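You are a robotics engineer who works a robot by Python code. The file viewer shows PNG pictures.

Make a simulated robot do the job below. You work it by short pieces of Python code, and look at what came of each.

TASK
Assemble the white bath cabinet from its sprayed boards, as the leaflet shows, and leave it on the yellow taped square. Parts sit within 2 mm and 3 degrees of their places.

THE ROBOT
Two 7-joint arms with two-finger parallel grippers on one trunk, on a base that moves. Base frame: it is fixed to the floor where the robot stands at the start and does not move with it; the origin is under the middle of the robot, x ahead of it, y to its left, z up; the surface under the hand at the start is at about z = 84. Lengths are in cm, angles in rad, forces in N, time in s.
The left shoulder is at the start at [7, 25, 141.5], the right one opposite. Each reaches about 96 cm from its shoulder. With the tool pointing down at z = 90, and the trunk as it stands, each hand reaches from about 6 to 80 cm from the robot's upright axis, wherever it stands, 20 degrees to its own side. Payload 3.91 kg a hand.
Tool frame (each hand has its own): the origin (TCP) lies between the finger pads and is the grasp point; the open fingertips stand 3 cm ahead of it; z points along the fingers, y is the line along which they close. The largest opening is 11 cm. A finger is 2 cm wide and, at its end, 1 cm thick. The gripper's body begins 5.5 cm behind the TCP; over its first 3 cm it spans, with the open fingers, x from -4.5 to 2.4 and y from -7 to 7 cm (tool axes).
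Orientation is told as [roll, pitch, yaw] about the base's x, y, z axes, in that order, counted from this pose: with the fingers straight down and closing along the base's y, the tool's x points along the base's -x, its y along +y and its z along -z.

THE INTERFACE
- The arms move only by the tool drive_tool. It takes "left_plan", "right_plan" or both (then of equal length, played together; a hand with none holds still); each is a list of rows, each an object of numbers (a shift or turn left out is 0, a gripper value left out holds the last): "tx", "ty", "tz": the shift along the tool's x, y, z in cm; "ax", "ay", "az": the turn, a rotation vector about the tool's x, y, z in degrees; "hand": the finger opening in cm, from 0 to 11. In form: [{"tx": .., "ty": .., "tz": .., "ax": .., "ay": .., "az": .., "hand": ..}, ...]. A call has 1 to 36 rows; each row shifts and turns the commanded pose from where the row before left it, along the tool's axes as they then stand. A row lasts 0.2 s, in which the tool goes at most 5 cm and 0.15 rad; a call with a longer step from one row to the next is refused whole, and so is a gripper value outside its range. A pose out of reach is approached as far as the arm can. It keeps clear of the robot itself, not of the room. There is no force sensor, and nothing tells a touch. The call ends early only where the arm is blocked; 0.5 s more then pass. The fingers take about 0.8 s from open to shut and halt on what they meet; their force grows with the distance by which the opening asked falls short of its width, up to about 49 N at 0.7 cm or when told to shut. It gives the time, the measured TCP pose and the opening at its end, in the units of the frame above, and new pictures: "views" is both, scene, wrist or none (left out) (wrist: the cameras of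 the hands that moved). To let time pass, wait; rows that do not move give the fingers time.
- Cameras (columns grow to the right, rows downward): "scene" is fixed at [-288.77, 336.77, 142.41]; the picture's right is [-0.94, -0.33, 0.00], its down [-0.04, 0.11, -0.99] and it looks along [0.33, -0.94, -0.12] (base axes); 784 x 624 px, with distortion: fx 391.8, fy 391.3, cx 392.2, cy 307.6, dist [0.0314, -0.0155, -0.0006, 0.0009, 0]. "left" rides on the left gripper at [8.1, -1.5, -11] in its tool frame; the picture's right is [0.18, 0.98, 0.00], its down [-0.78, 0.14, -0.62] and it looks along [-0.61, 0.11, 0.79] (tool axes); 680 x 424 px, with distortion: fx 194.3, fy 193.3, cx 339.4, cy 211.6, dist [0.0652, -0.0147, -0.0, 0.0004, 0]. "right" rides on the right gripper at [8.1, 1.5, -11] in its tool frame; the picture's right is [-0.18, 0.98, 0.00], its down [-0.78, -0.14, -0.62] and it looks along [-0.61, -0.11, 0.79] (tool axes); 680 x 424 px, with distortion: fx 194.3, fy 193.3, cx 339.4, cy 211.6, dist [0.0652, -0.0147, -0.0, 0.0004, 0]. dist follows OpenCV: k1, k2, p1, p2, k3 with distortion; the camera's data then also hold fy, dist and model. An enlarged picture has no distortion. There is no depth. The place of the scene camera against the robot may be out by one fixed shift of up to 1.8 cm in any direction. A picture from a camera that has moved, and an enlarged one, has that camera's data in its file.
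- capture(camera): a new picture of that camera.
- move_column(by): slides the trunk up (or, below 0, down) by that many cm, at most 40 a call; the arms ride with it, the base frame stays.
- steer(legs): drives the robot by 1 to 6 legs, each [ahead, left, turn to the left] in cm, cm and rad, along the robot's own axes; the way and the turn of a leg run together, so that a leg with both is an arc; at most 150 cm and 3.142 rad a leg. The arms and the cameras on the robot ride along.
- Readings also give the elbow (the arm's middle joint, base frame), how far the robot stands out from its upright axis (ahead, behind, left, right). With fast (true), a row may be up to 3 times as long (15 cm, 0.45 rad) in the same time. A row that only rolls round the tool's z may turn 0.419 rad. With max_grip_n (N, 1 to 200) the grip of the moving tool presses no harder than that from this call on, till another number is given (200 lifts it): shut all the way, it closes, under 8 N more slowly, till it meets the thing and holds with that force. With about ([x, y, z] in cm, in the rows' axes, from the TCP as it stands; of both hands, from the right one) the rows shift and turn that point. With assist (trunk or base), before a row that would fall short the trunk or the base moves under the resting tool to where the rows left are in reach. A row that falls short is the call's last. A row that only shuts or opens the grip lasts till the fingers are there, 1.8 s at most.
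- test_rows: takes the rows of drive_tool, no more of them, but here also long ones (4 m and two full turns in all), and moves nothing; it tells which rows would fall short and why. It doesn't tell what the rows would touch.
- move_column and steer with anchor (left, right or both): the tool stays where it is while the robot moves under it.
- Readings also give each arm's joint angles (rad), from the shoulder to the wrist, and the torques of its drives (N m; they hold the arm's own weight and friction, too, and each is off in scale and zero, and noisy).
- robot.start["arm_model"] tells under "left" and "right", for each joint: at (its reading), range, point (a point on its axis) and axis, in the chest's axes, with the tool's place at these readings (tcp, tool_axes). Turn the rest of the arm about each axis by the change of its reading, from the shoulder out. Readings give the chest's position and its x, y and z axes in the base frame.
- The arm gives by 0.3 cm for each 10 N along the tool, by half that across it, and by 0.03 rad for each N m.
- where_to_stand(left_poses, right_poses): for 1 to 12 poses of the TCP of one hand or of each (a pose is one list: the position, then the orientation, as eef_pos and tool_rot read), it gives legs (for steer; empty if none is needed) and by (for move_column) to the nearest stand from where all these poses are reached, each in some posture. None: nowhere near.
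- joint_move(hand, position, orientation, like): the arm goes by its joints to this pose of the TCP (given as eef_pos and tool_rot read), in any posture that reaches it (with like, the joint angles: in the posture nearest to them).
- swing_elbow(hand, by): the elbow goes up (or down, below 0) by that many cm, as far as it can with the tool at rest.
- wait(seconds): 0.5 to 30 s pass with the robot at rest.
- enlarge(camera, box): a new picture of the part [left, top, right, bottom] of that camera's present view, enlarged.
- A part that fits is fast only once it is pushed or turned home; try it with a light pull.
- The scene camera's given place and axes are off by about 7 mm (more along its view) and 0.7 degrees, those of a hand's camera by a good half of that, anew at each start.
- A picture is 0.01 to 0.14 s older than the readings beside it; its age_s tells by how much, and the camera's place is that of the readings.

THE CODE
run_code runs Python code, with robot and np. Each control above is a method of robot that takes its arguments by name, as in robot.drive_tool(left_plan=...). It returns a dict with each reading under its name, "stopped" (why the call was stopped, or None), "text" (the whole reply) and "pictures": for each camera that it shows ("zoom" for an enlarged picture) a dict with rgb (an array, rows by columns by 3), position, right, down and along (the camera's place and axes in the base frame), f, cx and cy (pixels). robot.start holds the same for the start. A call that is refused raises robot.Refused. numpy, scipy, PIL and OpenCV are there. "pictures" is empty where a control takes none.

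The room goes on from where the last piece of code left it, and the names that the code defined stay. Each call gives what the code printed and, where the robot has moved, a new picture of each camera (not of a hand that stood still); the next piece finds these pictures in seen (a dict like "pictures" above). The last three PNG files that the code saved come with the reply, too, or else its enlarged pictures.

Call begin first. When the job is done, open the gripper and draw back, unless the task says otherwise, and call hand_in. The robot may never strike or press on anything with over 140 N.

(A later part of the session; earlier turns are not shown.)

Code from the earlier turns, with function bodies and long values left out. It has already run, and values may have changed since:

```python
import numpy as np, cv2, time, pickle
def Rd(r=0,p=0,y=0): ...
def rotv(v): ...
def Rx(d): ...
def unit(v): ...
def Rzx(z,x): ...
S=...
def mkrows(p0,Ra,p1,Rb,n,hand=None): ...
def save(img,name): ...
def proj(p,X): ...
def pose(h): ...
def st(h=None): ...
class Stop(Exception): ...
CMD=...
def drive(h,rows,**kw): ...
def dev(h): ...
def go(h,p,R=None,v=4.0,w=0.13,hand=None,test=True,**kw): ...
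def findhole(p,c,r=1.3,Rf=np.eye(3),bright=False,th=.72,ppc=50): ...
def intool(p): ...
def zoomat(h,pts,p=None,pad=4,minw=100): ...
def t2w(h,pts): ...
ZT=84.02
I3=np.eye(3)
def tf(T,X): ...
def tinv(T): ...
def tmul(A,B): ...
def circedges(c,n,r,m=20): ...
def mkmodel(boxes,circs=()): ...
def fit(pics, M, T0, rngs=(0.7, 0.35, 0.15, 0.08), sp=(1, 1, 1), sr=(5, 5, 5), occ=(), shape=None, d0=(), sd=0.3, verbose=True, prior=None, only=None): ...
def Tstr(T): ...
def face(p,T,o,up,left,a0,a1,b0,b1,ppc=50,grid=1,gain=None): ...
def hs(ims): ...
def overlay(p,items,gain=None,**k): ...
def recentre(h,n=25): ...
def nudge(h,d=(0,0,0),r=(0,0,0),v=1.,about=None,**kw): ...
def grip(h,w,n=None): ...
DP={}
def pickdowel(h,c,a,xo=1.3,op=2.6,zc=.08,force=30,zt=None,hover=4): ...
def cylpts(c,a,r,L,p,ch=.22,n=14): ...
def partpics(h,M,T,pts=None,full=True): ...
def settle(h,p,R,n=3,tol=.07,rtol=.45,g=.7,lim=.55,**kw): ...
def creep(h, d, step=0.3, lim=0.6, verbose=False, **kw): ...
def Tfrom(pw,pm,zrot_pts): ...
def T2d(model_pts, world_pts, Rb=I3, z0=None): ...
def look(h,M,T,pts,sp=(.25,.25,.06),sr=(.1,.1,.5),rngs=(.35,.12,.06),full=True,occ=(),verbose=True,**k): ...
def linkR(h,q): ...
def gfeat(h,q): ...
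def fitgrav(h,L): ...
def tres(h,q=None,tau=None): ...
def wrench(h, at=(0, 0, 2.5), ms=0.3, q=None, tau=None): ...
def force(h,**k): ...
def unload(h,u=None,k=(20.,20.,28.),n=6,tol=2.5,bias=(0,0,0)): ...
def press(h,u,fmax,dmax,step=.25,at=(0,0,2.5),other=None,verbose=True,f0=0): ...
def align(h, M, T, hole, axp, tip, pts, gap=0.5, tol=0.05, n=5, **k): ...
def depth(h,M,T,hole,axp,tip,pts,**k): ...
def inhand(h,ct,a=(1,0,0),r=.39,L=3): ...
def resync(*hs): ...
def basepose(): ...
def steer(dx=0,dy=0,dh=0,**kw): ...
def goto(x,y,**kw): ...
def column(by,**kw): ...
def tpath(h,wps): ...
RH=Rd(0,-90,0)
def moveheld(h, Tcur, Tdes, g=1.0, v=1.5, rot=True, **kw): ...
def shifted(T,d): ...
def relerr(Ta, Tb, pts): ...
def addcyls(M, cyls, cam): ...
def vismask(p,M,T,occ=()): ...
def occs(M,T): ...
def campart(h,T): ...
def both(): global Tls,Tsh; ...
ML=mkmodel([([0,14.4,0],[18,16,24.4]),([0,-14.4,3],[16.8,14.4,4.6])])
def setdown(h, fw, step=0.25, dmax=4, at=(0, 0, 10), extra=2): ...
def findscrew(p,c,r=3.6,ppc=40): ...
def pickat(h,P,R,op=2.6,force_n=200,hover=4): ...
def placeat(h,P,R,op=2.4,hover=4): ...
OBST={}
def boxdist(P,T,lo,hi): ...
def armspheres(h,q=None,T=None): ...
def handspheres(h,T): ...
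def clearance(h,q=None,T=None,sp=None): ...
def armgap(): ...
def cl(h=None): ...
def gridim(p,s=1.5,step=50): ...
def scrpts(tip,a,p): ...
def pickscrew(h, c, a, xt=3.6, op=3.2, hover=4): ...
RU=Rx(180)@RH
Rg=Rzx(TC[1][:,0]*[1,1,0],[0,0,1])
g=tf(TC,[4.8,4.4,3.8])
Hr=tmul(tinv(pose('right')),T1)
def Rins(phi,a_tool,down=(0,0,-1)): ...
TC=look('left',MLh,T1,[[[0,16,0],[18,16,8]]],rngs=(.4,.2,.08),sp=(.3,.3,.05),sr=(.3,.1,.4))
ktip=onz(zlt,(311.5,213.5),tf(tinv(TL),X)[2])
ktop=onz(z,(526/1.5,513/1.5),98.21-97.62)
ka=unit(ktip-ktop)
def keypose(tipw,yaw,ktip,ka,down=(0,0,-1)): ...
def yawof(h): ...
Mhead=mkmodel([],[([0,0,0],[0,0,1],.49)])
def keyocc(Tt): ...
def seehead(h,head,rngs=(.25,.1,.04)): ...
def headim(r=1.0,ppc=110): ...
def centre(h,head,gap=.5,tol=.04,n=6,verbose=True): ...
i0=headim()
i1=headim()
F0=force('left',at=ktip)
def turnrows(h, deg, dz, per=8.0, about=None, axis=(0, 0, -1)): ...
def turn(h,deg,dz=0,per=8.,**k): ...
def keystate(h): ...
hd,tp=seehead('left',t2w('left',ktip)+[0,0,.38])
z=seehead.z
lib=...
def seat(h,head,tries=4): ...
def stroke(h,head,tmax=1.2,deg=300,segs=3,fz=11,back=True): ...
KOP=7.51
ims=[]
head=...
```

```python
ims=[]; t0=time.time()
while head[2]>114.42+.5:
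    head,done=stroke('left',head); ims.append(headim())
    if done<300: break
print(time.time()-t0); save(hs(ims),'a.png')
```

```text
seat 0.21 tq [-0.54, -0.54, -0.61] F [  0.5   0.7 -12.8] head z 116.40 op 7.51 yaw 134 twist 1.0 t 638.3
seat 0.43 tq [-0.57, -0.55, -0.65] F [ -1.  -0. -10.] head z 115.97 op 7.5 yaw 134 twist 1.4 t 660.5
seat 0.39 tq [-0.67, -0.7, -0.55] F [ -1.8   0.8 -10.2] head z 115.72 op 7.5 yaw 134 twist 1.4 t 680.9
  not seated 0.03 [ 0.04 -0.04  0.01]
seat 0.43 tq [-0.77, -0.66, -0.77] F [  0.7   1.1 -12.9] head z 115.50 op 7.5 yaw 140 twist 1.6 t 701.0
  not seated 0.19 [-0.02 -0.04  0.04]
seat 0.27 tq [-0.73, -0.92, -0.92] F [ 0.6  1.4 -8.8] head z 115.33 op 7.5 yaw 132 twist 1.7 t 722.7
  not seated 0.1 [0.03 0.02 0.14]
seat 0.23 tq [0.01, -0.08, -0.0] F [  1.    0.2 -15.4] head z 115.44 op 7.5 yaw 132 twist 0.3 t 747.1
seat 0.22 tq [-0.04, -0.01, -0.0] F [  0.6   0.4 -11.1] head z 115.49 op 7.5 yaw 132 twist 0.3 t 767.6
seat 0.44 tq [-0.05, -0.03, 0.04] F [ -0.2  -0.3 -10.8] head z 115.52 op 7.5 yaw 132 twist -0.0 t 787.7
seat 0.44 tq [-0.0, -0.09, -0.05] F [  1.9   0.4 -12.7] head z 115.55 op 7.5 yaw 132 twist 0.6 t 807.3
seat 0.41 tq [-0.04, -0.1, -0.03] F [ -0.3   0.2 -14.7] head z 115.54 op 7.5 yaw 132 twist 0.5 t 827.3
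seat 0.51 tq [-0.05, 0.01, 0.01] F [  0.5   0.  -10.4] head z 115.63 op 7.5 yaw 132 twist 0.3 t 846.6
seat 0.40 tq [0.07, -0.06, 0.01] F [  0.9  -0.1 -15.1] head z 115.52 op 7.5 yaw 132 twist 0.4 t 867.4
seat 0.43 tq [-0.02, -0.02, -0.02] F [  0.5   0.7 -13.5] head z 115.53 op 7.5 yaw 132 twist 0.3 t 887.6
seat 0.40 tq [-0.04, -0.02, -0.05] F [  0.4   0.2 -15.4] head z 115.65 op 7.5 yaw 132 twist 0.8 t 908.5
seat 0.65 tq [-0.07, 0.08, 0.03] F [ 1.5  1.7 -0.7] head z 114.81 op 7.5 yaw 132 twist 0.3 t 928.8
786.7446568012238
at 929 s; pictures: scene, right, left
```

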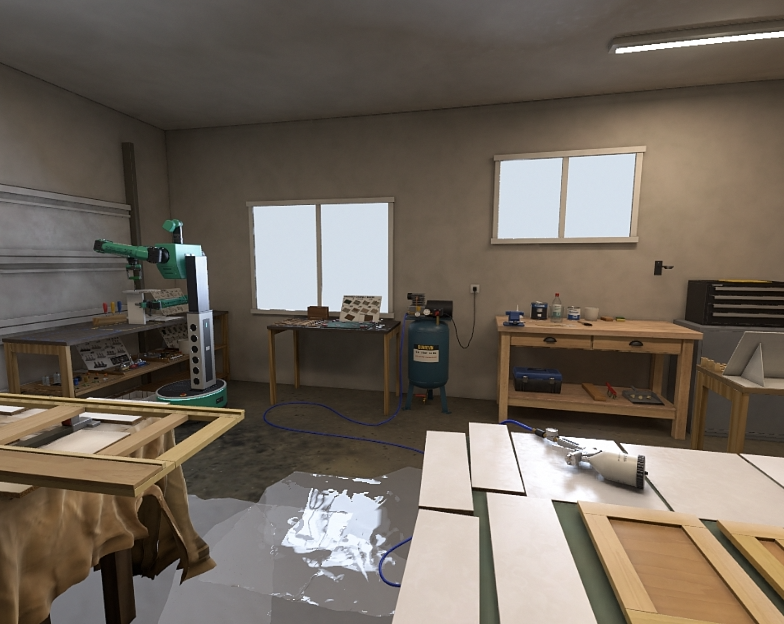

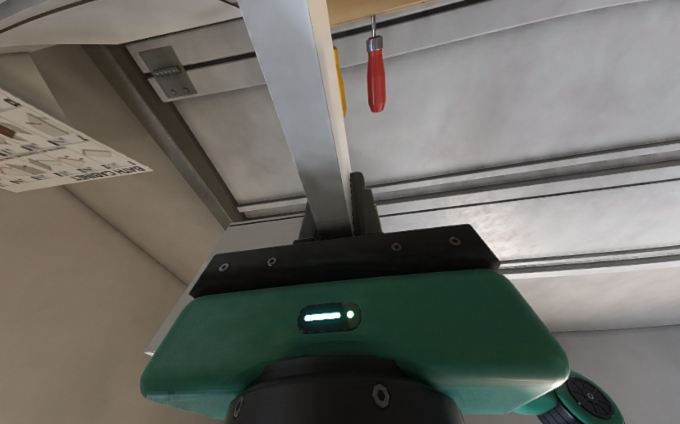

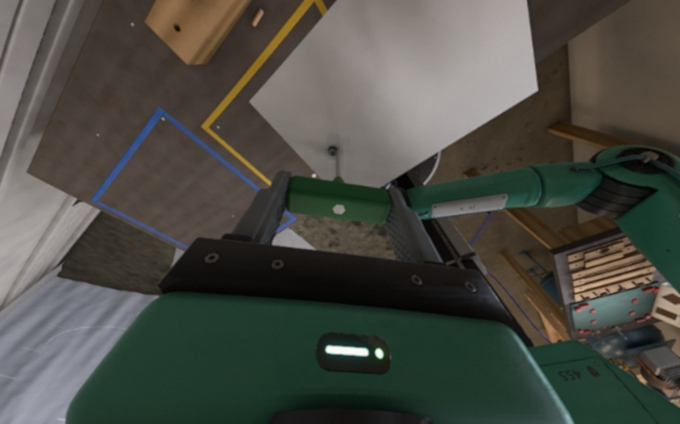

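```python
nudge('left',[0,0,2.5],v=1); turn('left',-180,per=8.5)
TC=look('left',ML,TC,[[[0,16,0],[18,16,8]]],rngs=(.5,.2,.08),sp=(.3,.3,.05),sr=(.3,.1,.6)); print(Tstr(TC))
hb=tf(TC,[8.5,16,3.8]); print(hb)
nudge('left',hb-t2w('left',ktip)+[0,0,3.3])
z1=zoomat('left',[hb],minw=60); zt1=intool(z1)
def keypts(): 
    Rk=rotv(np.cross([0,0,1.],ka)); hx=np.array([[.225*np.sin(a),.225*np.cos(a),0] for a in np.arange(6)*np.pi/3]); return np.vstack([ktip+hx@Rk.T-ka*t for t in(0,1,2,3)])
i1=overlay(zt1,[keypts()])
save(hs([i1,face(z1,(hb+[0,0,.75],I3),[0,0,0],[1,0,0],[0,1,0],-1,1,-1,1,200,.25)]),'a.png')
```

```text
fit shift [ 0.06 -0.11  0.01] rot [ 0.   -0.   -0.14] sd [0.016 0.053 0.032] [0.24 0.1  0.05] n 199 med 0.020 inl 0.93 
[49.93 69.29 98.44] [90.12  0.05  0.06]
[ 58.446  65.465 114.428]
at 935 s; pictures: scene, right, left, a.png
```

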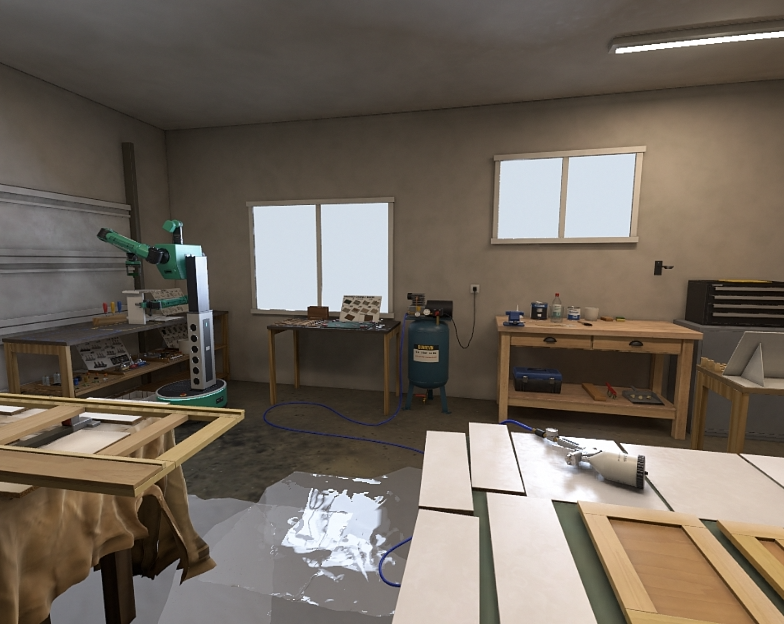

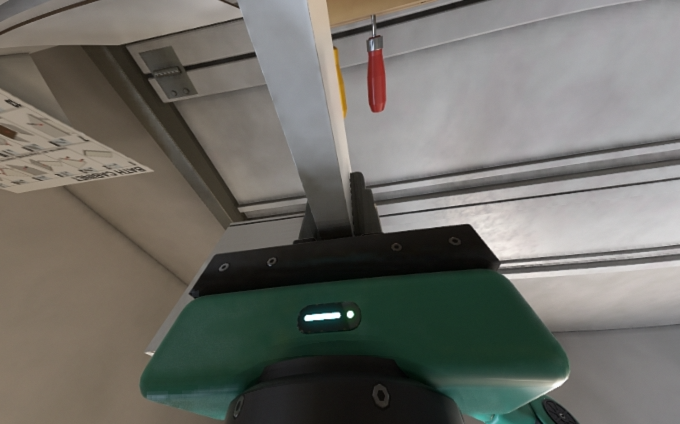

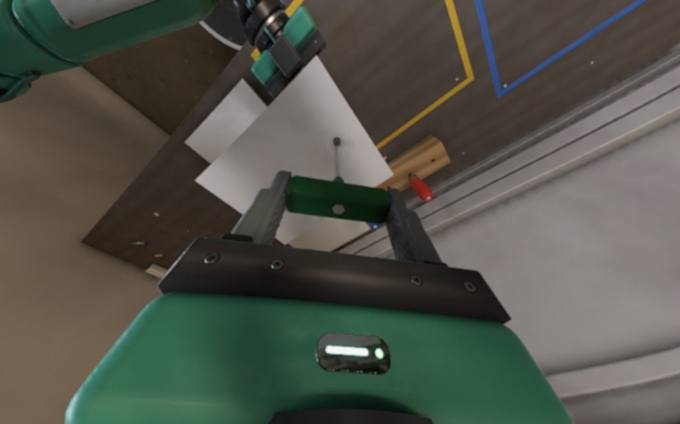

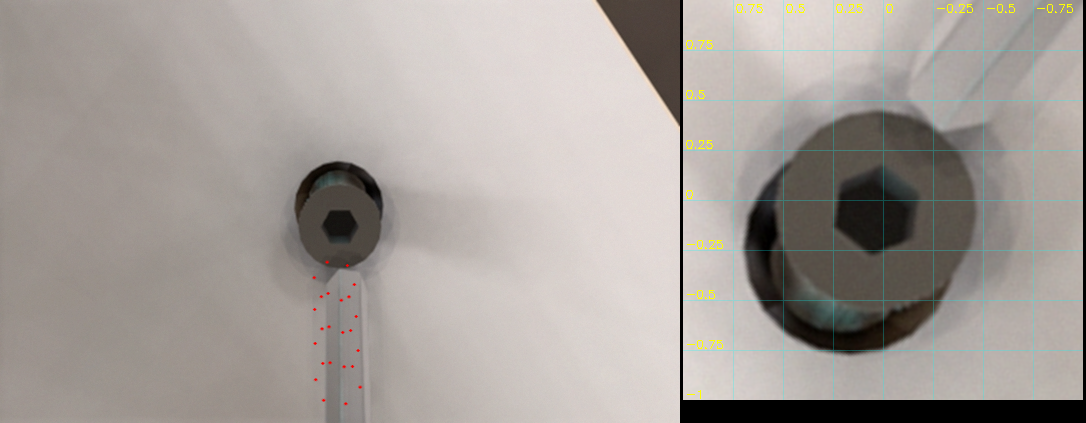

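```python
lib = r'''
def _mkey():
    hx=np.array([[.222*np.sin(a),.222*np.cos(a),0] for a in np.arange(7)*np.pi/3]); P=[];T=[]
    for v in(hx[0],hx[3]):
        for t in np.arange(.15,3.6,.12): P.append(v-[0,0,t]); T.append([0,0,1.])
    for i in range(3):
        for t in np.linspace(.25,.75,7): P.append(hx[i]+(hx[i+1]-hx[i])*t); T.append(unit(hx[i+1]-hx[i]))
    n=len(P); A=np.tile([0,0,-1.],(n,1)); return dict(boxes=[],P=np.array(P),Tn=np.array(T),A=A,B=A,id=np.zeros(n,int))
Mkey=_mkey()
def seekey(z,rngs=(.16,.07,.035)):
    global ktip,ka
    zt=intool(z); T=fit([zt],Mkey,(ktip,rotv(np.cross([0,0,1.],ka))),rngs=rngs,sp=(.15,.15,.003),sr=(.3,.3,.05),verbose=False)
    new=np.array([T[0][0],T[0][1],ktip[2]]); d=new-ktip
    if fit.last['inl']>.8 and abs(d).max()<.25: ktip=new; ka=unit(ktip-ktop)
    else: print('  key fit poor',d,fit.last['inl'])
    return d
def hexang(z,c):
    a=np.arange(120)*np.pi/60; best=None; g=z['rgb'].astype(np.float32).mean(2); s=0
    for r in(.19,.205,.22):
        uv=proj(z,c+r*np.c_[np.cos(a),np.sin(a),0*a]).astype(np.float32); s=s+cv2.remap(g,uv[None,:,0],uv[None,:,1],cv2.INTER_LINEAR)[0]
    ring=np.percentile(s,90); s=np.abs(s-ring); cc=(s*np.exp(6j*a)).sum()
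    return np.degrees(np.angle(cc))/6%60,abs(cc)/s.sum()
def kim(ppc=90):
    z=seehead.z; Tt=z['T']; im=overlay(z,[tf(Tt,tf((ktip,rotv(np.cross([0,0,1.],ka))),Mkey['P'][::3])),tf(seehead.T,Mhead['P'][::3])]); u=proj(z,seehead.T[0]).astype(int)
    return np.pad(im,((200,200),(200,200),(0,0)))[u[1]+130:u[1]+350,u[0]+125:u[0]+275]
def rollback(h,deg):
    n=int(np.ceil(abs(deg)/22)); drive(h,[dict(az=-deg/n)]*n)
def engage(h,head,ymax,off=1.0):
    # key is in free air near yaw ymax
    settle(h,*keypose(head+[0,0,1.6],yawof(h),ktip,ka),n=1,rtol=.6,lim=.9)
    hd,tp=seehead(h,head,rngs=(.35,.12,.04)); dk=seekey(seehead.z); a,q=hexang(seehead.z,hd); engage.im=kim()
    head=np.array([hd[0],hd[1],head[2]]); y=ymax-((ymax-(a-90))%60)
    turn(h,((yawof(h)-y+180)%360)-180); e=dev(h)[1][2]
    if abs(e)>1.5: print('yaw dev',e)
    for t in range(3):
        head,e=centre(h,head,gap=.35,tol=.06,n=5,verbose=False); F0=force(h,at=ktip)[2]
        nudge(h,[0,0,-.6])
        for i in range(8):
            if force(h,at=ktip)[2]-F0<-7: break
            nudge(h,[0,0,-.2])
        d=head[2]-t2w(h,ktip)[2]; turn(h,16,.03); tq=tres(h)[6]; d2=head[2]-t2w(h,ktip)[2]
        if d2>.24 and(tq<-.12 or head[2]>engage.zfree): return head,y-16,'hex %.0f/%.2f dk %s seat %.2f %.2f'%(a,q,dk[:2].round(2),d,d2)
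        print('  not engaged',round(d,2),round(d2,2),round(tq,2),e.round(2),'hex %.0f/%.2f'%(a,q))
        if tq<-.12: turn(h,-2); nudge(h,[0,0,1.0]); y-=14
        else: nudge(h,[0,0,1.0]); turn(h,-16)
    raise Stop('seat')
def stroke(h,head,ymax,ymin,zs,tmax=1.5,fz=12,fine=.3):
    head,y,info=engage(h,head,ymax); head=head-[0,0,.013]; out=[]; stop=None
    while y>ymin+1:
        dg=min(100 if head[2]-zs>fine else 20,y-ymin); F=force(h,at=ktip)
        turn(h,dg,.3*dg/360+np.clip((fz+F[2])/25,-.2,.2),per=8.4); y-=dg; F,tq,tp=keystate(h); out.append(float(tq))
        if abs(tq)<.1 and head[2]<engage.zfree-.3: stop='no torque'; break
        head=head-[0,0,.3*dg/360]
        if abs(tq)>tmax or S[h+'_opening']>KOP+.12: stop='tight'; break
    print(info,'tq',out,'F',F,'proud %.2f (tip says %.2f)'%(head[2]-zs,tp[2]+.38-zs),'op',S[h+'_opening'],stop or '')
    return head,y,stop
def liftout(h,y,ymax):
    turn(h,-3); nudge(h,[0,0,1.9],v=.7)
    if ymax is not None: rollback(h,ymax-y)
'''
open('lib29.py','w').write(lib); exec(lib)
print(seekey(z1,rngs=(.25,.1,.035)),ktip,ka)
head=hb+[0,0,.75]; hd,tp=seehead('left',head); print(hd,hexang(seehead.z,hd)); i0=kim()
engage.zfree=114.43+2.9
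rollback('left',130)
head,y,stop=stroke('left',head,86,-243,114.43)
save(hs([i0,engage.im]),'a.png')
```

```text
[-0.04   0.076  0.   ] [-0.359 -0.176 13.604] [-0.019 -0.017  1.   ]
[ 58.395  65.497 115.178] (np.float64(52.4115171375798), np.float64(0.3656100034290002))
hex 52/0.24 dk [-0.01  0.06] seat 0.26 0.28 tq [-0.96, -0.86, -0.97, -1.01] F [  2.4   1.6 -14.8] proud 0.48 (tip says 0.57) op 7.5
at 951 s; pictures: scene, right, left, a.png
```

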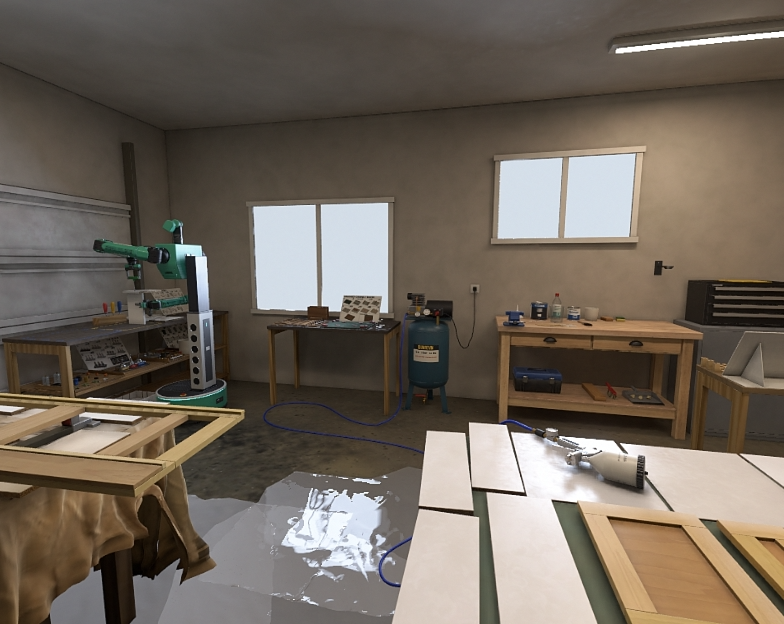

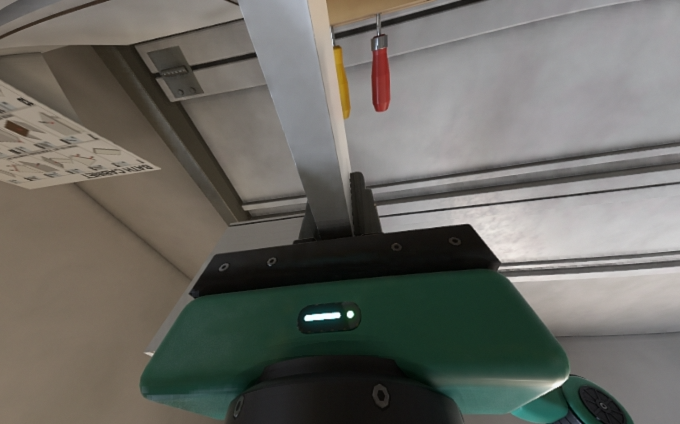

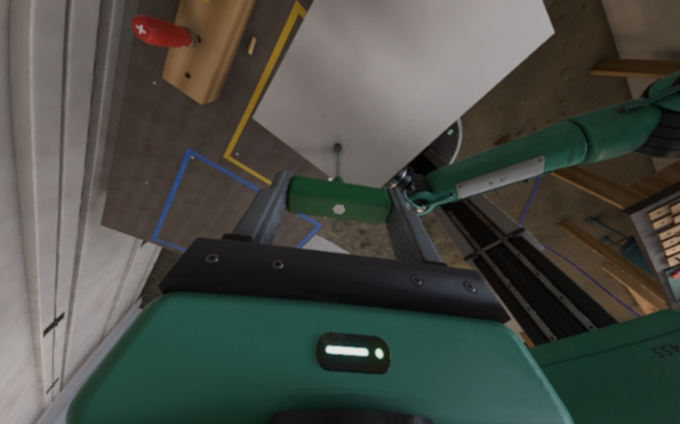

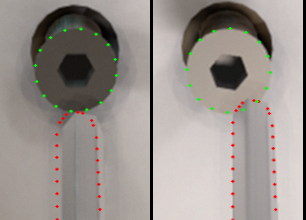

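```python
ims=[]
for k in range(3):
    liftout('left',y,60)
    head,y,stop=stroke('left',head,86,-243,114.43,tmax=1.45,fine=.2); ims.append(engage.im)
    if stop or head[2]<114.43-.15: break
print(y,stop,dev('left'),dev('right'))
z=zoomat('left',[head],minw=60); save(hs(ims+[overlay(z,[])]),'a.png')
```

```text
hex 34/0.26 dk [-0.    0.01] seat 0.40 0.41 tq [-1.04, -1.04, -1.03] F [  1.1   1.6 -12.2] proud 0.22 (tip says 0.28) op 7.47 
hex 35/0.30 dk [0.01 0.01] seat 0.28 0.33 tq [-1.1, -1.09, -1.05, -1.12, -1.01, -0.95, -1.12, -0.98, -1.15, -1.01, -1.13] F [  2.2   1.9 -12.9] proud -0.03 (tip says 0.07) op 7.47 
hex 28/0.02 dk [-0.01  0.01] seat 0.32 0.33 tq [-1.19, -1.05, -1.23, -1.03, -1.13, -1.57] F [  1.7   1.6 -14.2] proud -0.15 (tip says -0.05) op 7.47 tight
-78.04043070865694 tight (array([-0.536, -0.037,  0.197]), array([0.331, 0.505, 3.561])) (array([ 0.039, -0.105, -0.26 ]), array([ 0.007,  0.689, -2.188]))
at 1010 s; pictures: scene, left, a.png
```

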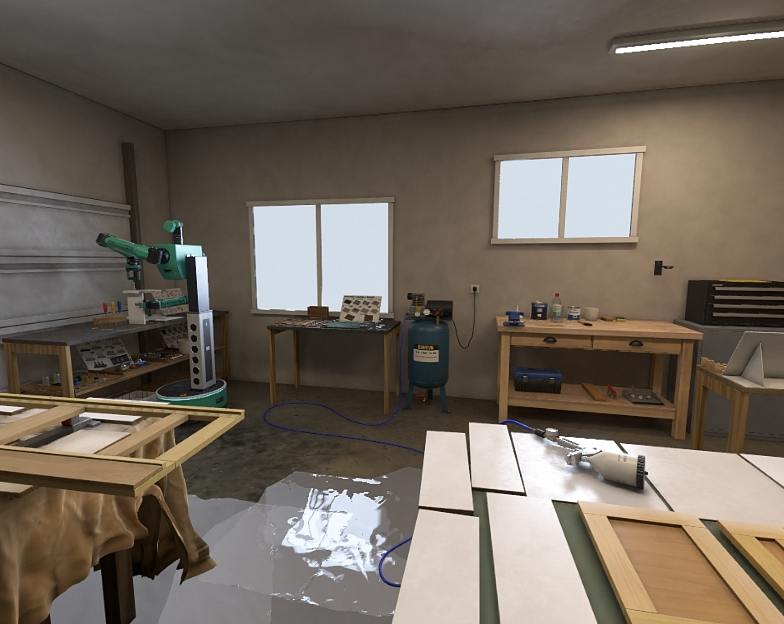

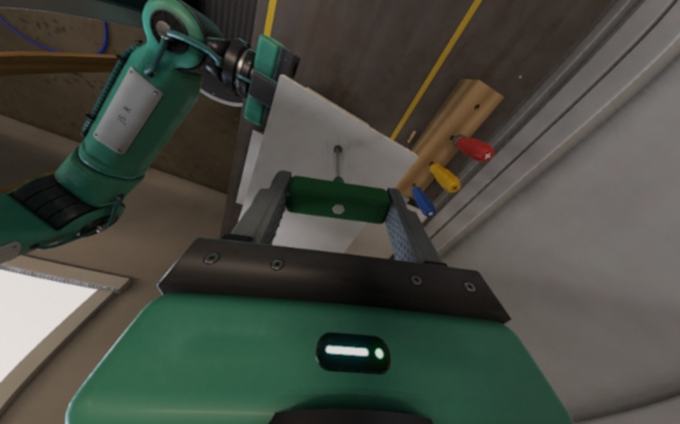

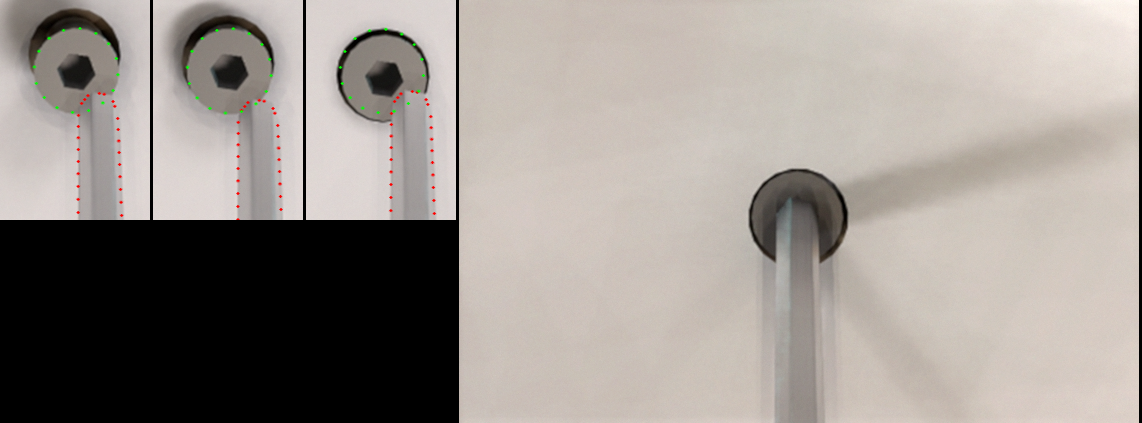

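```python
for i in range(2):
    turn('left',1.5); print(keystate('left'),dev('left')[1].round(1),dev('right')[1].round(1),S['left_opening'])
turn('left',-4); print(keystate('left')); liftout('left',y,None)
z=zoomat('left',[head],minw=60); seekey(z); i0=overlay(z,[])
nudge('left',[0,0,2],v=2); recentre('left',3)
go('left',[68,90,130],Rd(0,0,-90)); go('left',[70,90,122]); column(-15,anchor='right'); cl()
KH=np.array([84.47,79.07,91.0])
go('left',*keypose([78,84,96],-90,ktip,ka)); print(settle('left',*keypose(KH+[0,0,2.5],-90,ktip,ka)))
z=zoomat('left',[KH],minw=60); res,im=findhole(z,KH,r=1.0,th=.6); print(res, t2w('left',ktip))
save(hs([i0,overlay(z,[circedges(KH,[0,0,1],.5)[0]])]),'a.png')
```

```text
(array([  1.8,   1.9, -14.2]), np.float64(-1.79), array([ 58.37,  65.28, 113.99])) [0.5 0.2 3.7] [-0.   0.6 -2.3] 7.47
(array([  0.2,   1.3, -14.1]), np.float64(-1.88), array([ 58.42,  65.33, 114.  ])) [0.1 0.3 4. ] [-0.   0.7 -2.2] 7.47
(array([ -0. ,   1.3, -11.6]), np.float64(-0.68), array([ 58.45,  65.32, 113.99]))
recentre left [-0.533 -0.028 -0.313] [0.72  0.165 0.411]
chest z 131.24 None
 clear left {'bench': 28.6, 'wall': 22.5, 'tools': 10.2, 'cab': 15.8} arms 21.8
 clear right {'bench': 7.5, 'wall': 50.2, 'tools': 31.2, 'cab': 1.4} arms 21.8
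(array([0.08 , 0.034, 0.039]), array([-0.386,  0.024,  0.192]))
(array([84.345, 79.089, 91.   ]), np.float64(0.5179977269975328), np.float64(0.39824071530609473)) [84.396 79.127 93.46 ]
at 1026 s; pictures: scene, right, left, a.png
```

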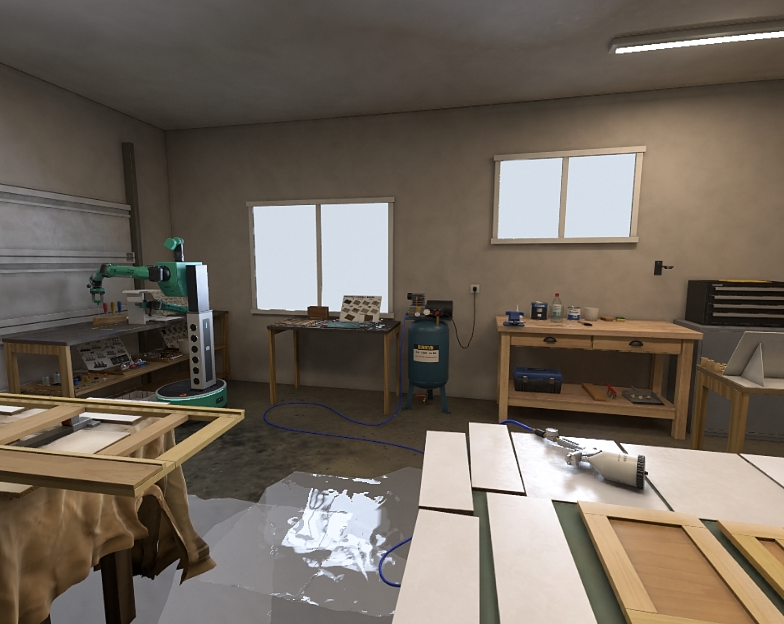

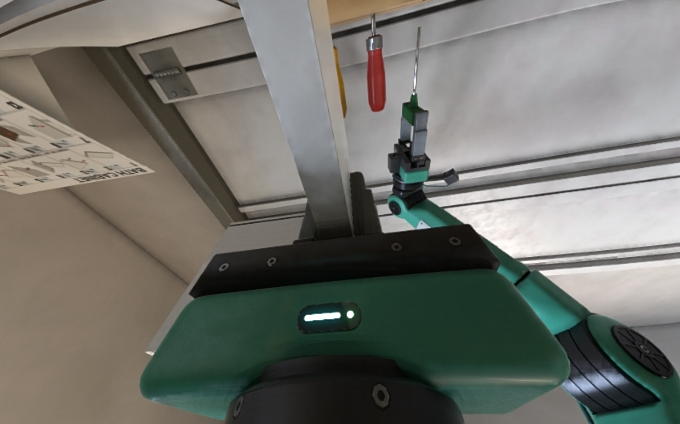

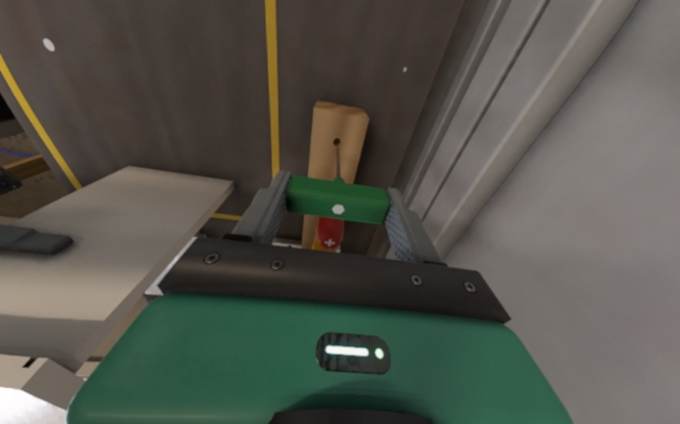

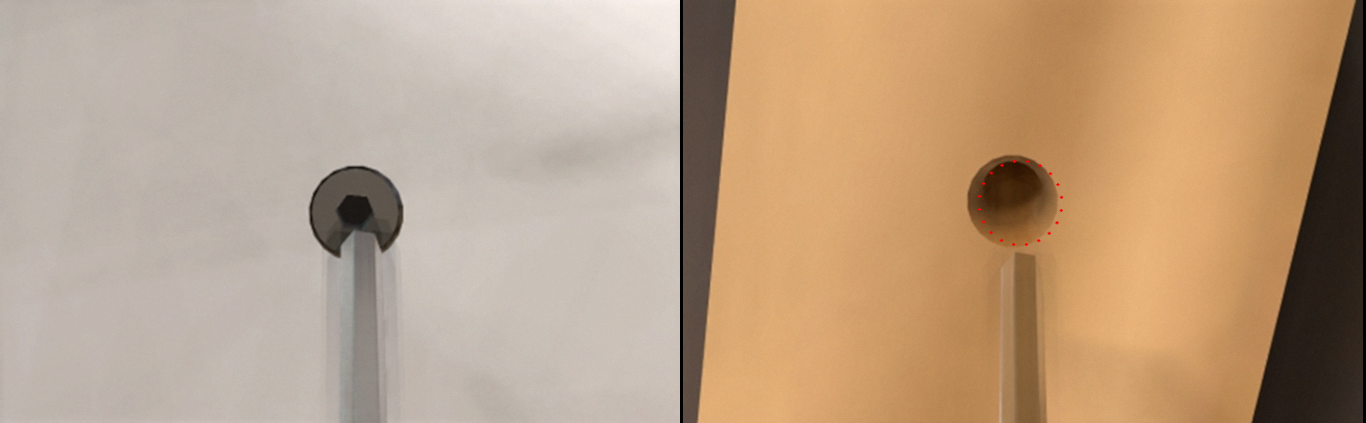

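```python
KH=np.array([84.38,79.08,91.0])
def putkey():
    tp=t2w('left',ktip); nudge('left',np.r_[(KH-tp)[:2],0]); nudge('left',[0,0,91.0-1.5-tp[2]],v=.8); print(force('left',at=ktip))
    nudge('left',[0,0,85.1-t2w('left',ktip)[2]],v=1); 
    for i in range(6):
        nudge('left',[0,0,-.2]); F=force('left',at=ktip)
        if F[2]<-3: break
    print(t2w('left',ktip),F); nudge('left',[0,0,.15]); grip('left',9); nudge('left',[0,0,8],v=2)
putkey()
go('left',[70,100,112]); go('left',[56,106,116],Rd(0,-20,-90))
column(10,anchor='right'); print(force('right'))
nudge('right',[0,0,1.2],v=.4); print(force('right')); recentre('right',1)
P=CMD['right'][0].copy(); P[2]=107; go('right',P,v=1.5); R0_=CMD['right'][1]
for a in(-60,-120,-180):
    go('right',P,Rx(a)@R0_,w=.08); OBST['cab']=occs(ML,tmul(pose('right'),Hr)); print(a,force('right'),S['right_opening'],clearance('left')['cab'])
T1=look('right',ML,tmul(pose('right'),Hr),[],rngs=(.8,.3,.12),sp=(.3,.3,.3),sr=(1,1.5,.5)); print(Tstr(T1)); Hr=tmul(tinv(look.Tt),T1)
Tdes=(np.array([50,60,ZT+16]),Rx(-90)); P,R=tmul(Tdes,tinv(Hr)); print(settle('right',P+[0,0,.7],R,v=1.5,rtol=.3))
setdown('right',9.6,at=(0,0,3.5),extra=-2); TC=tmul(pose('right'),Hr); print(Tstr(TC))
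grip('right',5); nudge('right',[-12,0,0],v=2); OBST['cab']=occs(ML,TC)
```

```text
[0.2 0.7 1.5]
[84.499 79.032 84.47 ] [ 0.8 -0.2 -4.5]
chest z 140.9 None
[-1.9 -1.2 -4.4]
[-1.2 -1.5  9.2]
recentre right [-0.038  0.024 -0.27 ] [ 0.098  1.447 -0.056]
-60 [-2.5 -1.3 10.4] 1.58 34.4
-120 [-1.4 -1.5 11.9] 1.58 22.9
-180 [-0.3 -0.4 10. ] 1.58 38.7
fit shift [ 0.12  0.27 -0.03] rot [ 0.15 -1.29 -0.02] sd [0.057 0.024 0.114] [0.15 0.32 0.07] n 130 med 0.008 inl 0.98 
[ 49.94  61.77 110.85] [-89.69  -1.72   0.03]
(array([-0.072,  0.158, -0.045]), array([-0.22 , -0.048, -0.023]))
setdown 4 [-0.8  0.1 -7. ] [54.62 63.74 96.13]
[ 49.9   59.95 100.07] [-89.87  -0.28  -0.09]
at 1061 s; pictures: scene, right, left
```

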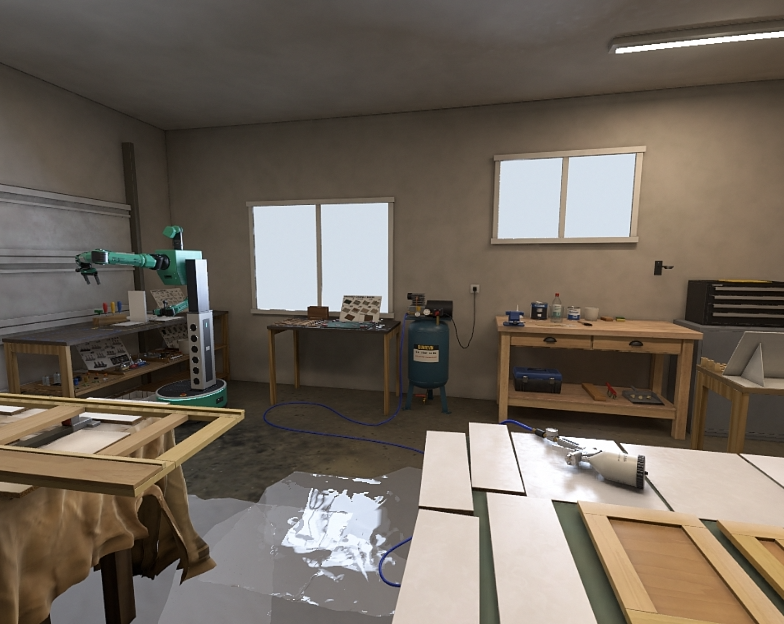

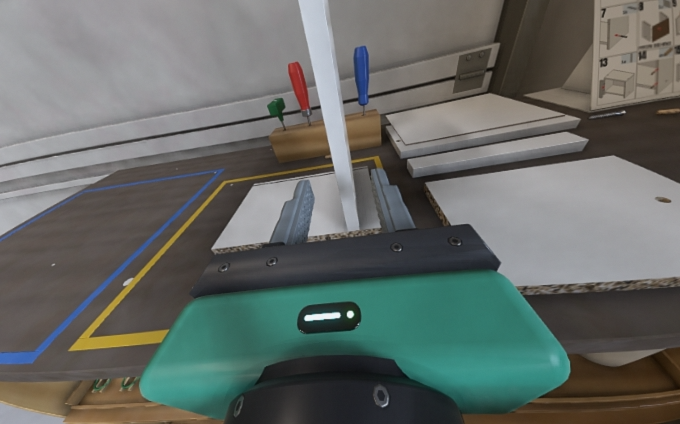

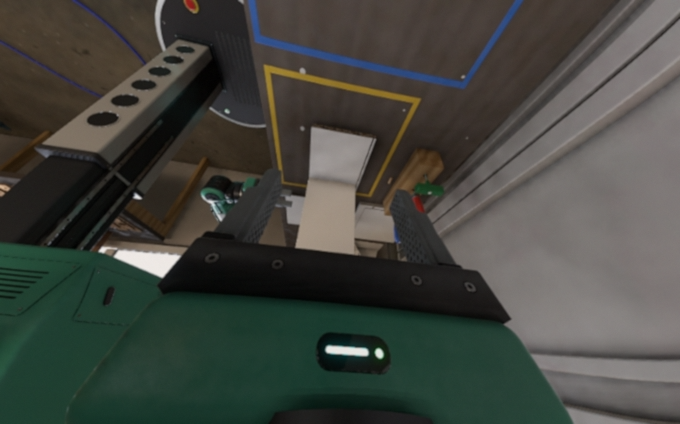

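```python
go('right',[38,48,104],Rx(90)@RU); go('right',[40,42,106],RH); go('right',[45,35,105],Rd(0,0,0)); cl('right')
go('left',[40,100,112],Rd(0,-60,0),hand=5)
goto(0,44); cl()
go('left',[38,74,106],RH); go('left',[38,70,104],Rx(90)@RH); go('left',[40,65,101],Rx(179.5)@RH); st(); cl()
TC=look('left',ML,TC,[],rngs=(.8,.3,.12),sp=(.4,.4,.06),sr=(.1,.1,.7)); print(Tstr(TC))
g=tf(TC,[3,0,3.8]); Rg=Rzx(TC[1][:,0]*[1,1,0],[0,0,1]); print(g)
print(settle('left',g-[8,0,0],Rg)); TC=look('left',ML,TC,[],rngs=(.4,.2,.1),sp=(.3,.3,.06),sr=(.1,.1,.5)); g=tf(TC,[3,0,3.8])
print(settle('left',g,Rg,v=1.5),force('left')); print(grip('left',0,200),force('left')); cl('left')
```

```text
clear right {'bench': 26.5, 'wall': 35.5, 'tools': 35.3, 'cab': 21.2} arms 37.0
left hand would fall short: row 11, 12, 13 (row 11: joint 4 at its end (1 is at the shoulder); short by 1.6 cm and 0.122 rad; the last pose is in reach with the trunk moved by 5.0 cm; with assist the robot looks for a place from which the rows are in reach)
Traceback (most recent call last):
  File "code81", line 2, in <module>
    go('left',[40,100,112],Rd(0,-60,0),hand=5)
    ~~^^^^^^^^^^^^^^^^^^^^^^^^^^^^^^^^^^^^^^^^
Stop: reach
at 1070 s; pictures: scene, right
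```

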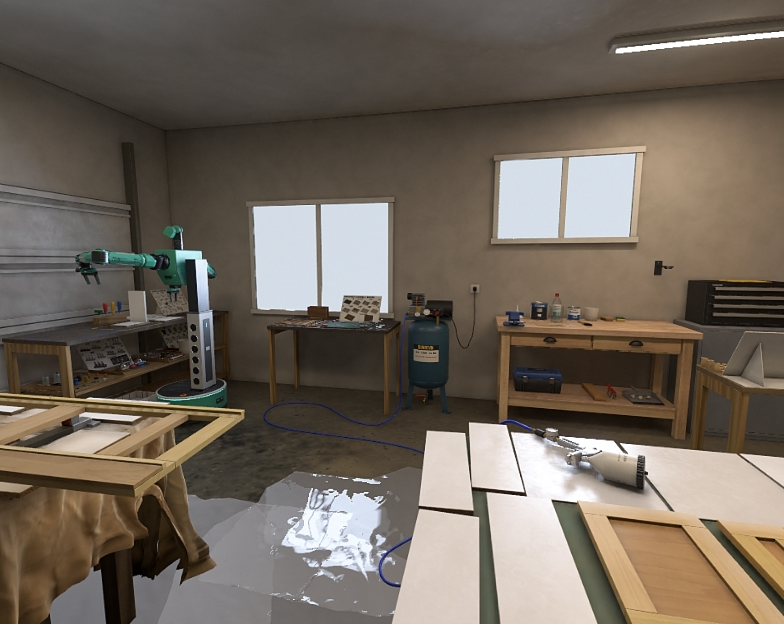

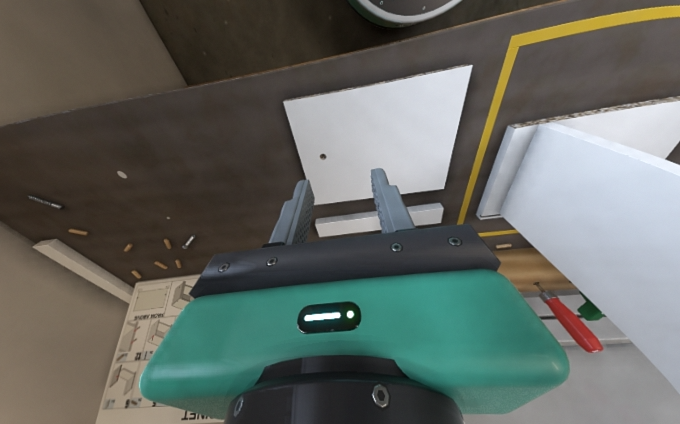

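```python
goto(-3,44); cl()
go('left',[42,82,104],Rd(0,-50,-20),hand=5)
go('left',[42,76,102],RH); go('left',[41,70,101],Rx(90)@RH); go('left',[41,65,100],Rx(179.5)@RH); st(); cl()
TC=look('left',ML,TC,[],rngs=(.8,.3,.12),sp=(.4,.4,.06),sr=(.1,.1,.7)); print(Tstr(TC))
g=tf(TC,[3,0,3.8]); Rg=Rzx(TC[1][:,0]*[1,1,0],[0,0,1]); print(g)
print(settle('left',g-[8,0,0],Rg)); TC=look('left',ML,TC,[],rngs=(.4,.2,.1),sp=(.3,.3,.06),sr=(.1,.1,.5)); g=tf(TC,[3,0,3.8])
print(settle('left',g,Rg,v=1.5),force('left')); print(grip('left',0,200),force('left')); cl('left')
```

```text
base [-2.978 43.437  0.002] None
 clear left {'bench': 46.9, 'wall': 44.3, 'tools': 38.0, 'cab': 26.8} arms 37.0
 clear right {'bench': 26.6, 'wall': 15.2, 'tools': 53.0, 'cab': 42.5} arms 37.0
left pos [ 41.05  65.06 100.03] rpy [ 88.1  89.3 -91.9] open 5.0 q [ 0.8   0.8  -2.08  2.02 -1.04 -1.68 -1.03] elb [ 25.  96. 120.]
right pos [ 37.35  14.72 104.94] rpy [-0.3 -0.5  0.4] open 5.0 q [ 0.82  1.15 -1.26  2.26  1.09 -1.46  1.09] elb [ 19. -17. 129.]
chest [ -1.9  43.5 141. ] head 0.1 t 1083.0 stopped None
 clear left {'bench': 12.1, 'wall': 63.8, 'tools': 44.8, 'cab': 14.7} arms 37.0
 clear right {'bench': 26.8, 'wall': 15.2, 'tools': 52.8, 'cab': 42.4} arms 37.0
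fit shift [ 0.14  0.04 -0.01] rot [-0.03  0.05  0.36] sd [0.074 0.01  0.029] [0.04 0.09 0.07] n 334 med 0.013 inl 0.97 
[ 50.1   59.94 100.07] [-89.91  -0.23   0.27]
[ 53.077  63.753 100.091]
(array([-0.005,  0.052, -0.059]), array([ 0.248, -0.22 ,  0.18 ]))
fit shift [-0.05 -0.02 -0.  ] rot [-0.03  0.04  0.06] sd [0.065 0.009 0.032] [0.04 0.09 0.06] n 283 med 0.015 inl 0.98 
(array([-0.046,  0.075, -0.014]), array([ 0.253, -0.216,  0.123])) [0.4 0.4 2. ]
1.6 [-0.7  1.1  0.9]
 clear left {'bench': 11.4, 'wall': 51.8, 'tools': 32.8, 'cab': 2.9} arms 36.4
at 1091 s; pictures: scene, right, left
```

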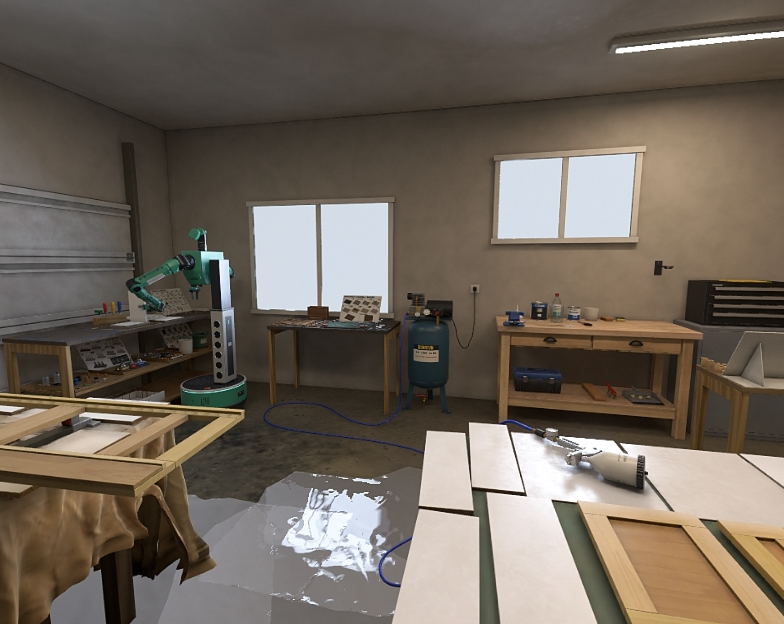

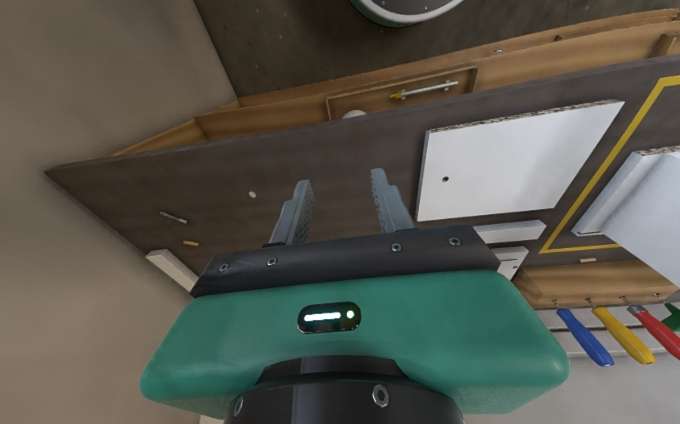

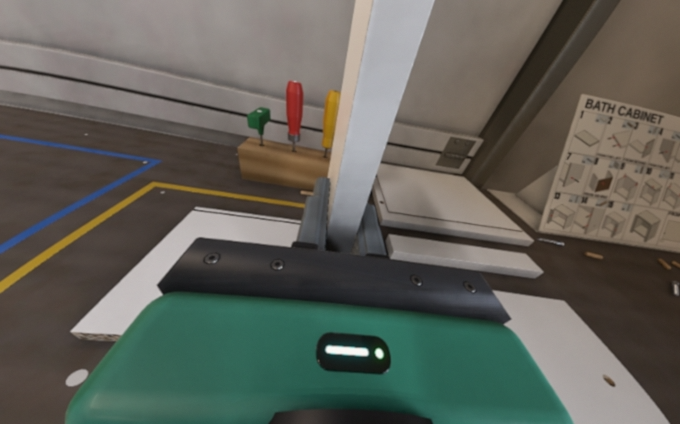

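```python
column(-7,anchor='left'); print(force('left'))
go('right',[58,-5,98],Rd(0,0,-15),hand=3); cl('right')
pickdowel('right',DP[4]['c'],DP[4]['a'],force=200,zc=0)
ct=pickdowel.ct.copy(); ct[1]=0; tip=ct+[1.5,0,0]; i0=inhand('right',ct)
nudge('right',[-2,2,8],v=3); go('right',[56,20,108],Rd(0,-30,30))
hole=np.array([13.5,-14.4,3.8]); axp=np.array([0,1.,0]); Ri=Rins(70,[1,0,0])
print(tpath('right',[([58,45,120],Ri),(tf(TC,hole)+[0,0,2]-Ri@tip,Ri)]))
go('right',[58,45,120],Ri); cl('right'); st('right')
save(hs([pickdowel.im,i0]),'a.png')
```

```text
chest z 133.76 None
[-0.9 -0.1  3.3]
 clear right {'bench': 19.8, 'wall': 16.7, 'tools': 57.7, 'cab': 59.8} arms 37.0
dowel [64.561 -9.237 84.42 ] 159.1 L 3.22 D 0.75 | in tool [ 1.113 -0.069  2.616] [ 1.    -0.005 -0.004] z 87.04
opening 0.64
every row is in reach
 clear right {'bench': 23.9, 'wall': 28.9, 'tools': 30.1, 'cab': 21.6} arms 22.7
right pos [ 58.04  45.27 120.09] rpy [137.7 -89.8 -67.6] open 0.64 q [ 0.9   0.63 -1.07  1.86  1.82 -0.26 -0.72] elb [ 31.  -3. 114.]
chest [ -1.9  43.7 133.8] head 0.1 t 1108.2 stopped None
at 1108 s; pictures: scene, right, left, a.png
```

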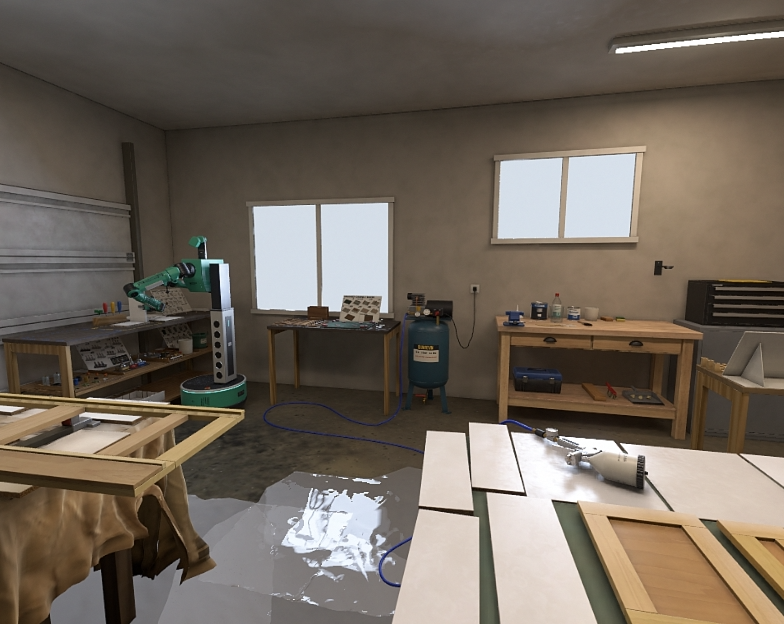

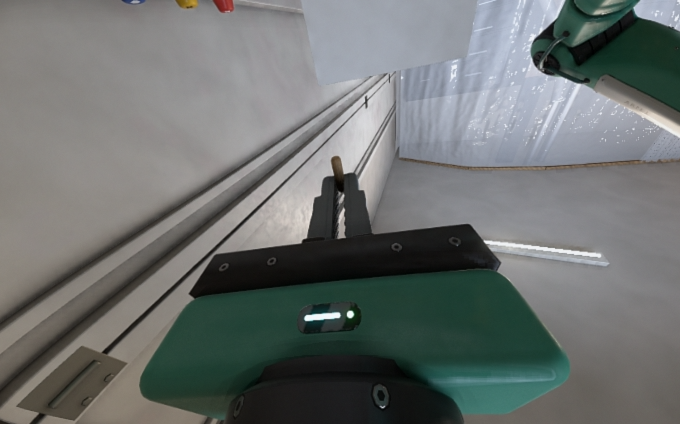

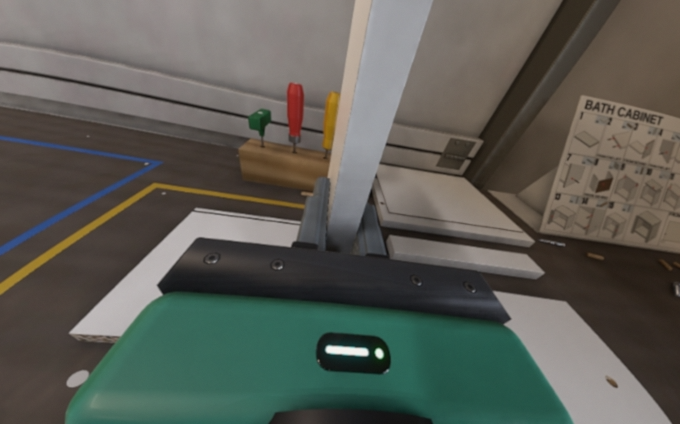

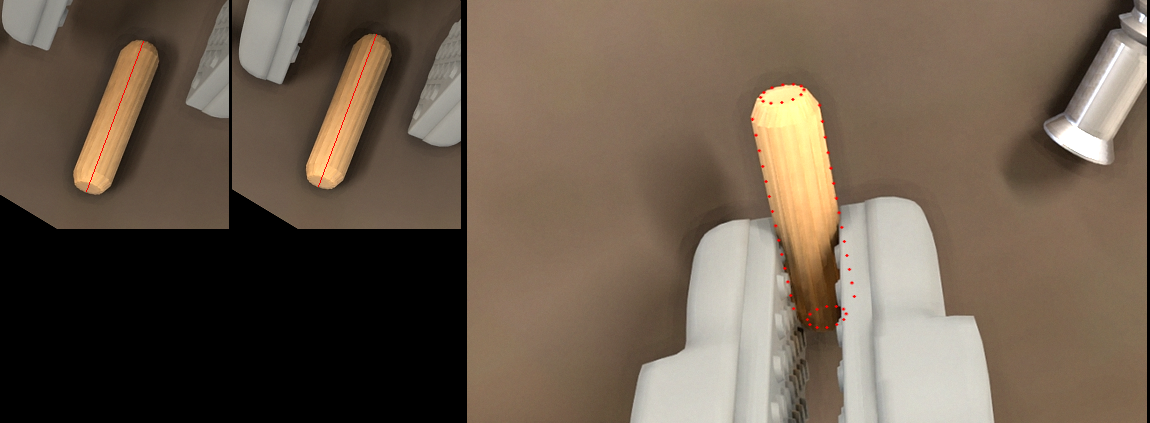

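```python
lib = r'''
def startdowel(h,M,T,hole,axp,tip,R,pts,fmax=18,dmax=1.15,sp=(.15,.15,.08),sr=(.2,.15,.3),back=None,pre=2.0):
    axp=np.array(axp,float); u=T[1]@axp
    go(h,tf(T,hole)-u*pre-R@tip,R); cl(h)
    T=look(h,M,T,pts,rngs=(.6,.25,.1,.06),sp=np.array(sp)*2,sr=sr); startdowel.im=overlay(look.pp[-1],[(M,T)])
    settle(h,tf(T,hole)-u*.6-R@tip,R,n=1,v=.8)
    T,gap=align(h,M,T,hole,axp,tip,pts,gap=.45,tol=.055,sp=sp,sr=sr); F0=force(h,at=tip); out=[]; d=-gap; p0=t2w(h,tip)
    for i in range(14):
        nudge(h,u*.25); F=force(h,at=tip)-F0; d=-gap+(t2w(h,tip)-p0)@u; out.append('%.2f:%.0f'%(d,F@u))
        if F@u>fmax or d>dmax or (F@u>12 and d<.15): break
    T,d,lat=depth(h,M,T,hole,axp,tip,pts,sp=np.array(sp)*2,sr=sr,rngs=(.6,.25,.1,.06)); print(' '.join(out),'depth',round(d,2),lat,F)
    if d<.45: raise Stop('dowel not in')
    unload(h,u,k=(20,20,20),bias=F0); return T
def letgo(h,op=2.6,back=5):
    grip(h,op); nudge(h,-CMD[h][1][:,2]*back,v=1.5)
'''
open('lib30.py','w').write(lib); exec(lib)
pts=[[[0,-14.4,3],[3,-10,3]],[[16.8,-14.4,3],[12,-10,3]]]
try: T1=startdowel('right',ML,TC,hole,axp,tip,Ri,pts)
finally: save(startdowel.im,'a.png')
letgo('right')
```

```text
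clear right {'bench': 24.7, 'wall': 32.5, 'tools': 19.6, 'cab': 6.0} arms 12.7
fit shift [-0.13  0.16 -0.28] rot [0.01 0.13 0.15] sd [0.028 0.056 0.015] [0.17 0.08 0.25] n 130 med 0.006 inl 0.91 
  align lat [0.08 0.   0.05] gap 0.57 sd [0.03 0.05 0.01] inl 0.88
  align lat [ 0.03  0.   -0.04] gap 0.59 sd [0.03 0.05 0.01] inl 0.94
-0.22:0 -0.05:1 0.22:1 0.30:3 0.52:5 0.57:9 0.70:12 0.72:13 0.90:17 1.02:19 depth 0.93 [0.04 0.   0.08] [ -1.2  -0.4 -19.1]
at 1121 s; pictures: scene, right, left, a.png
```

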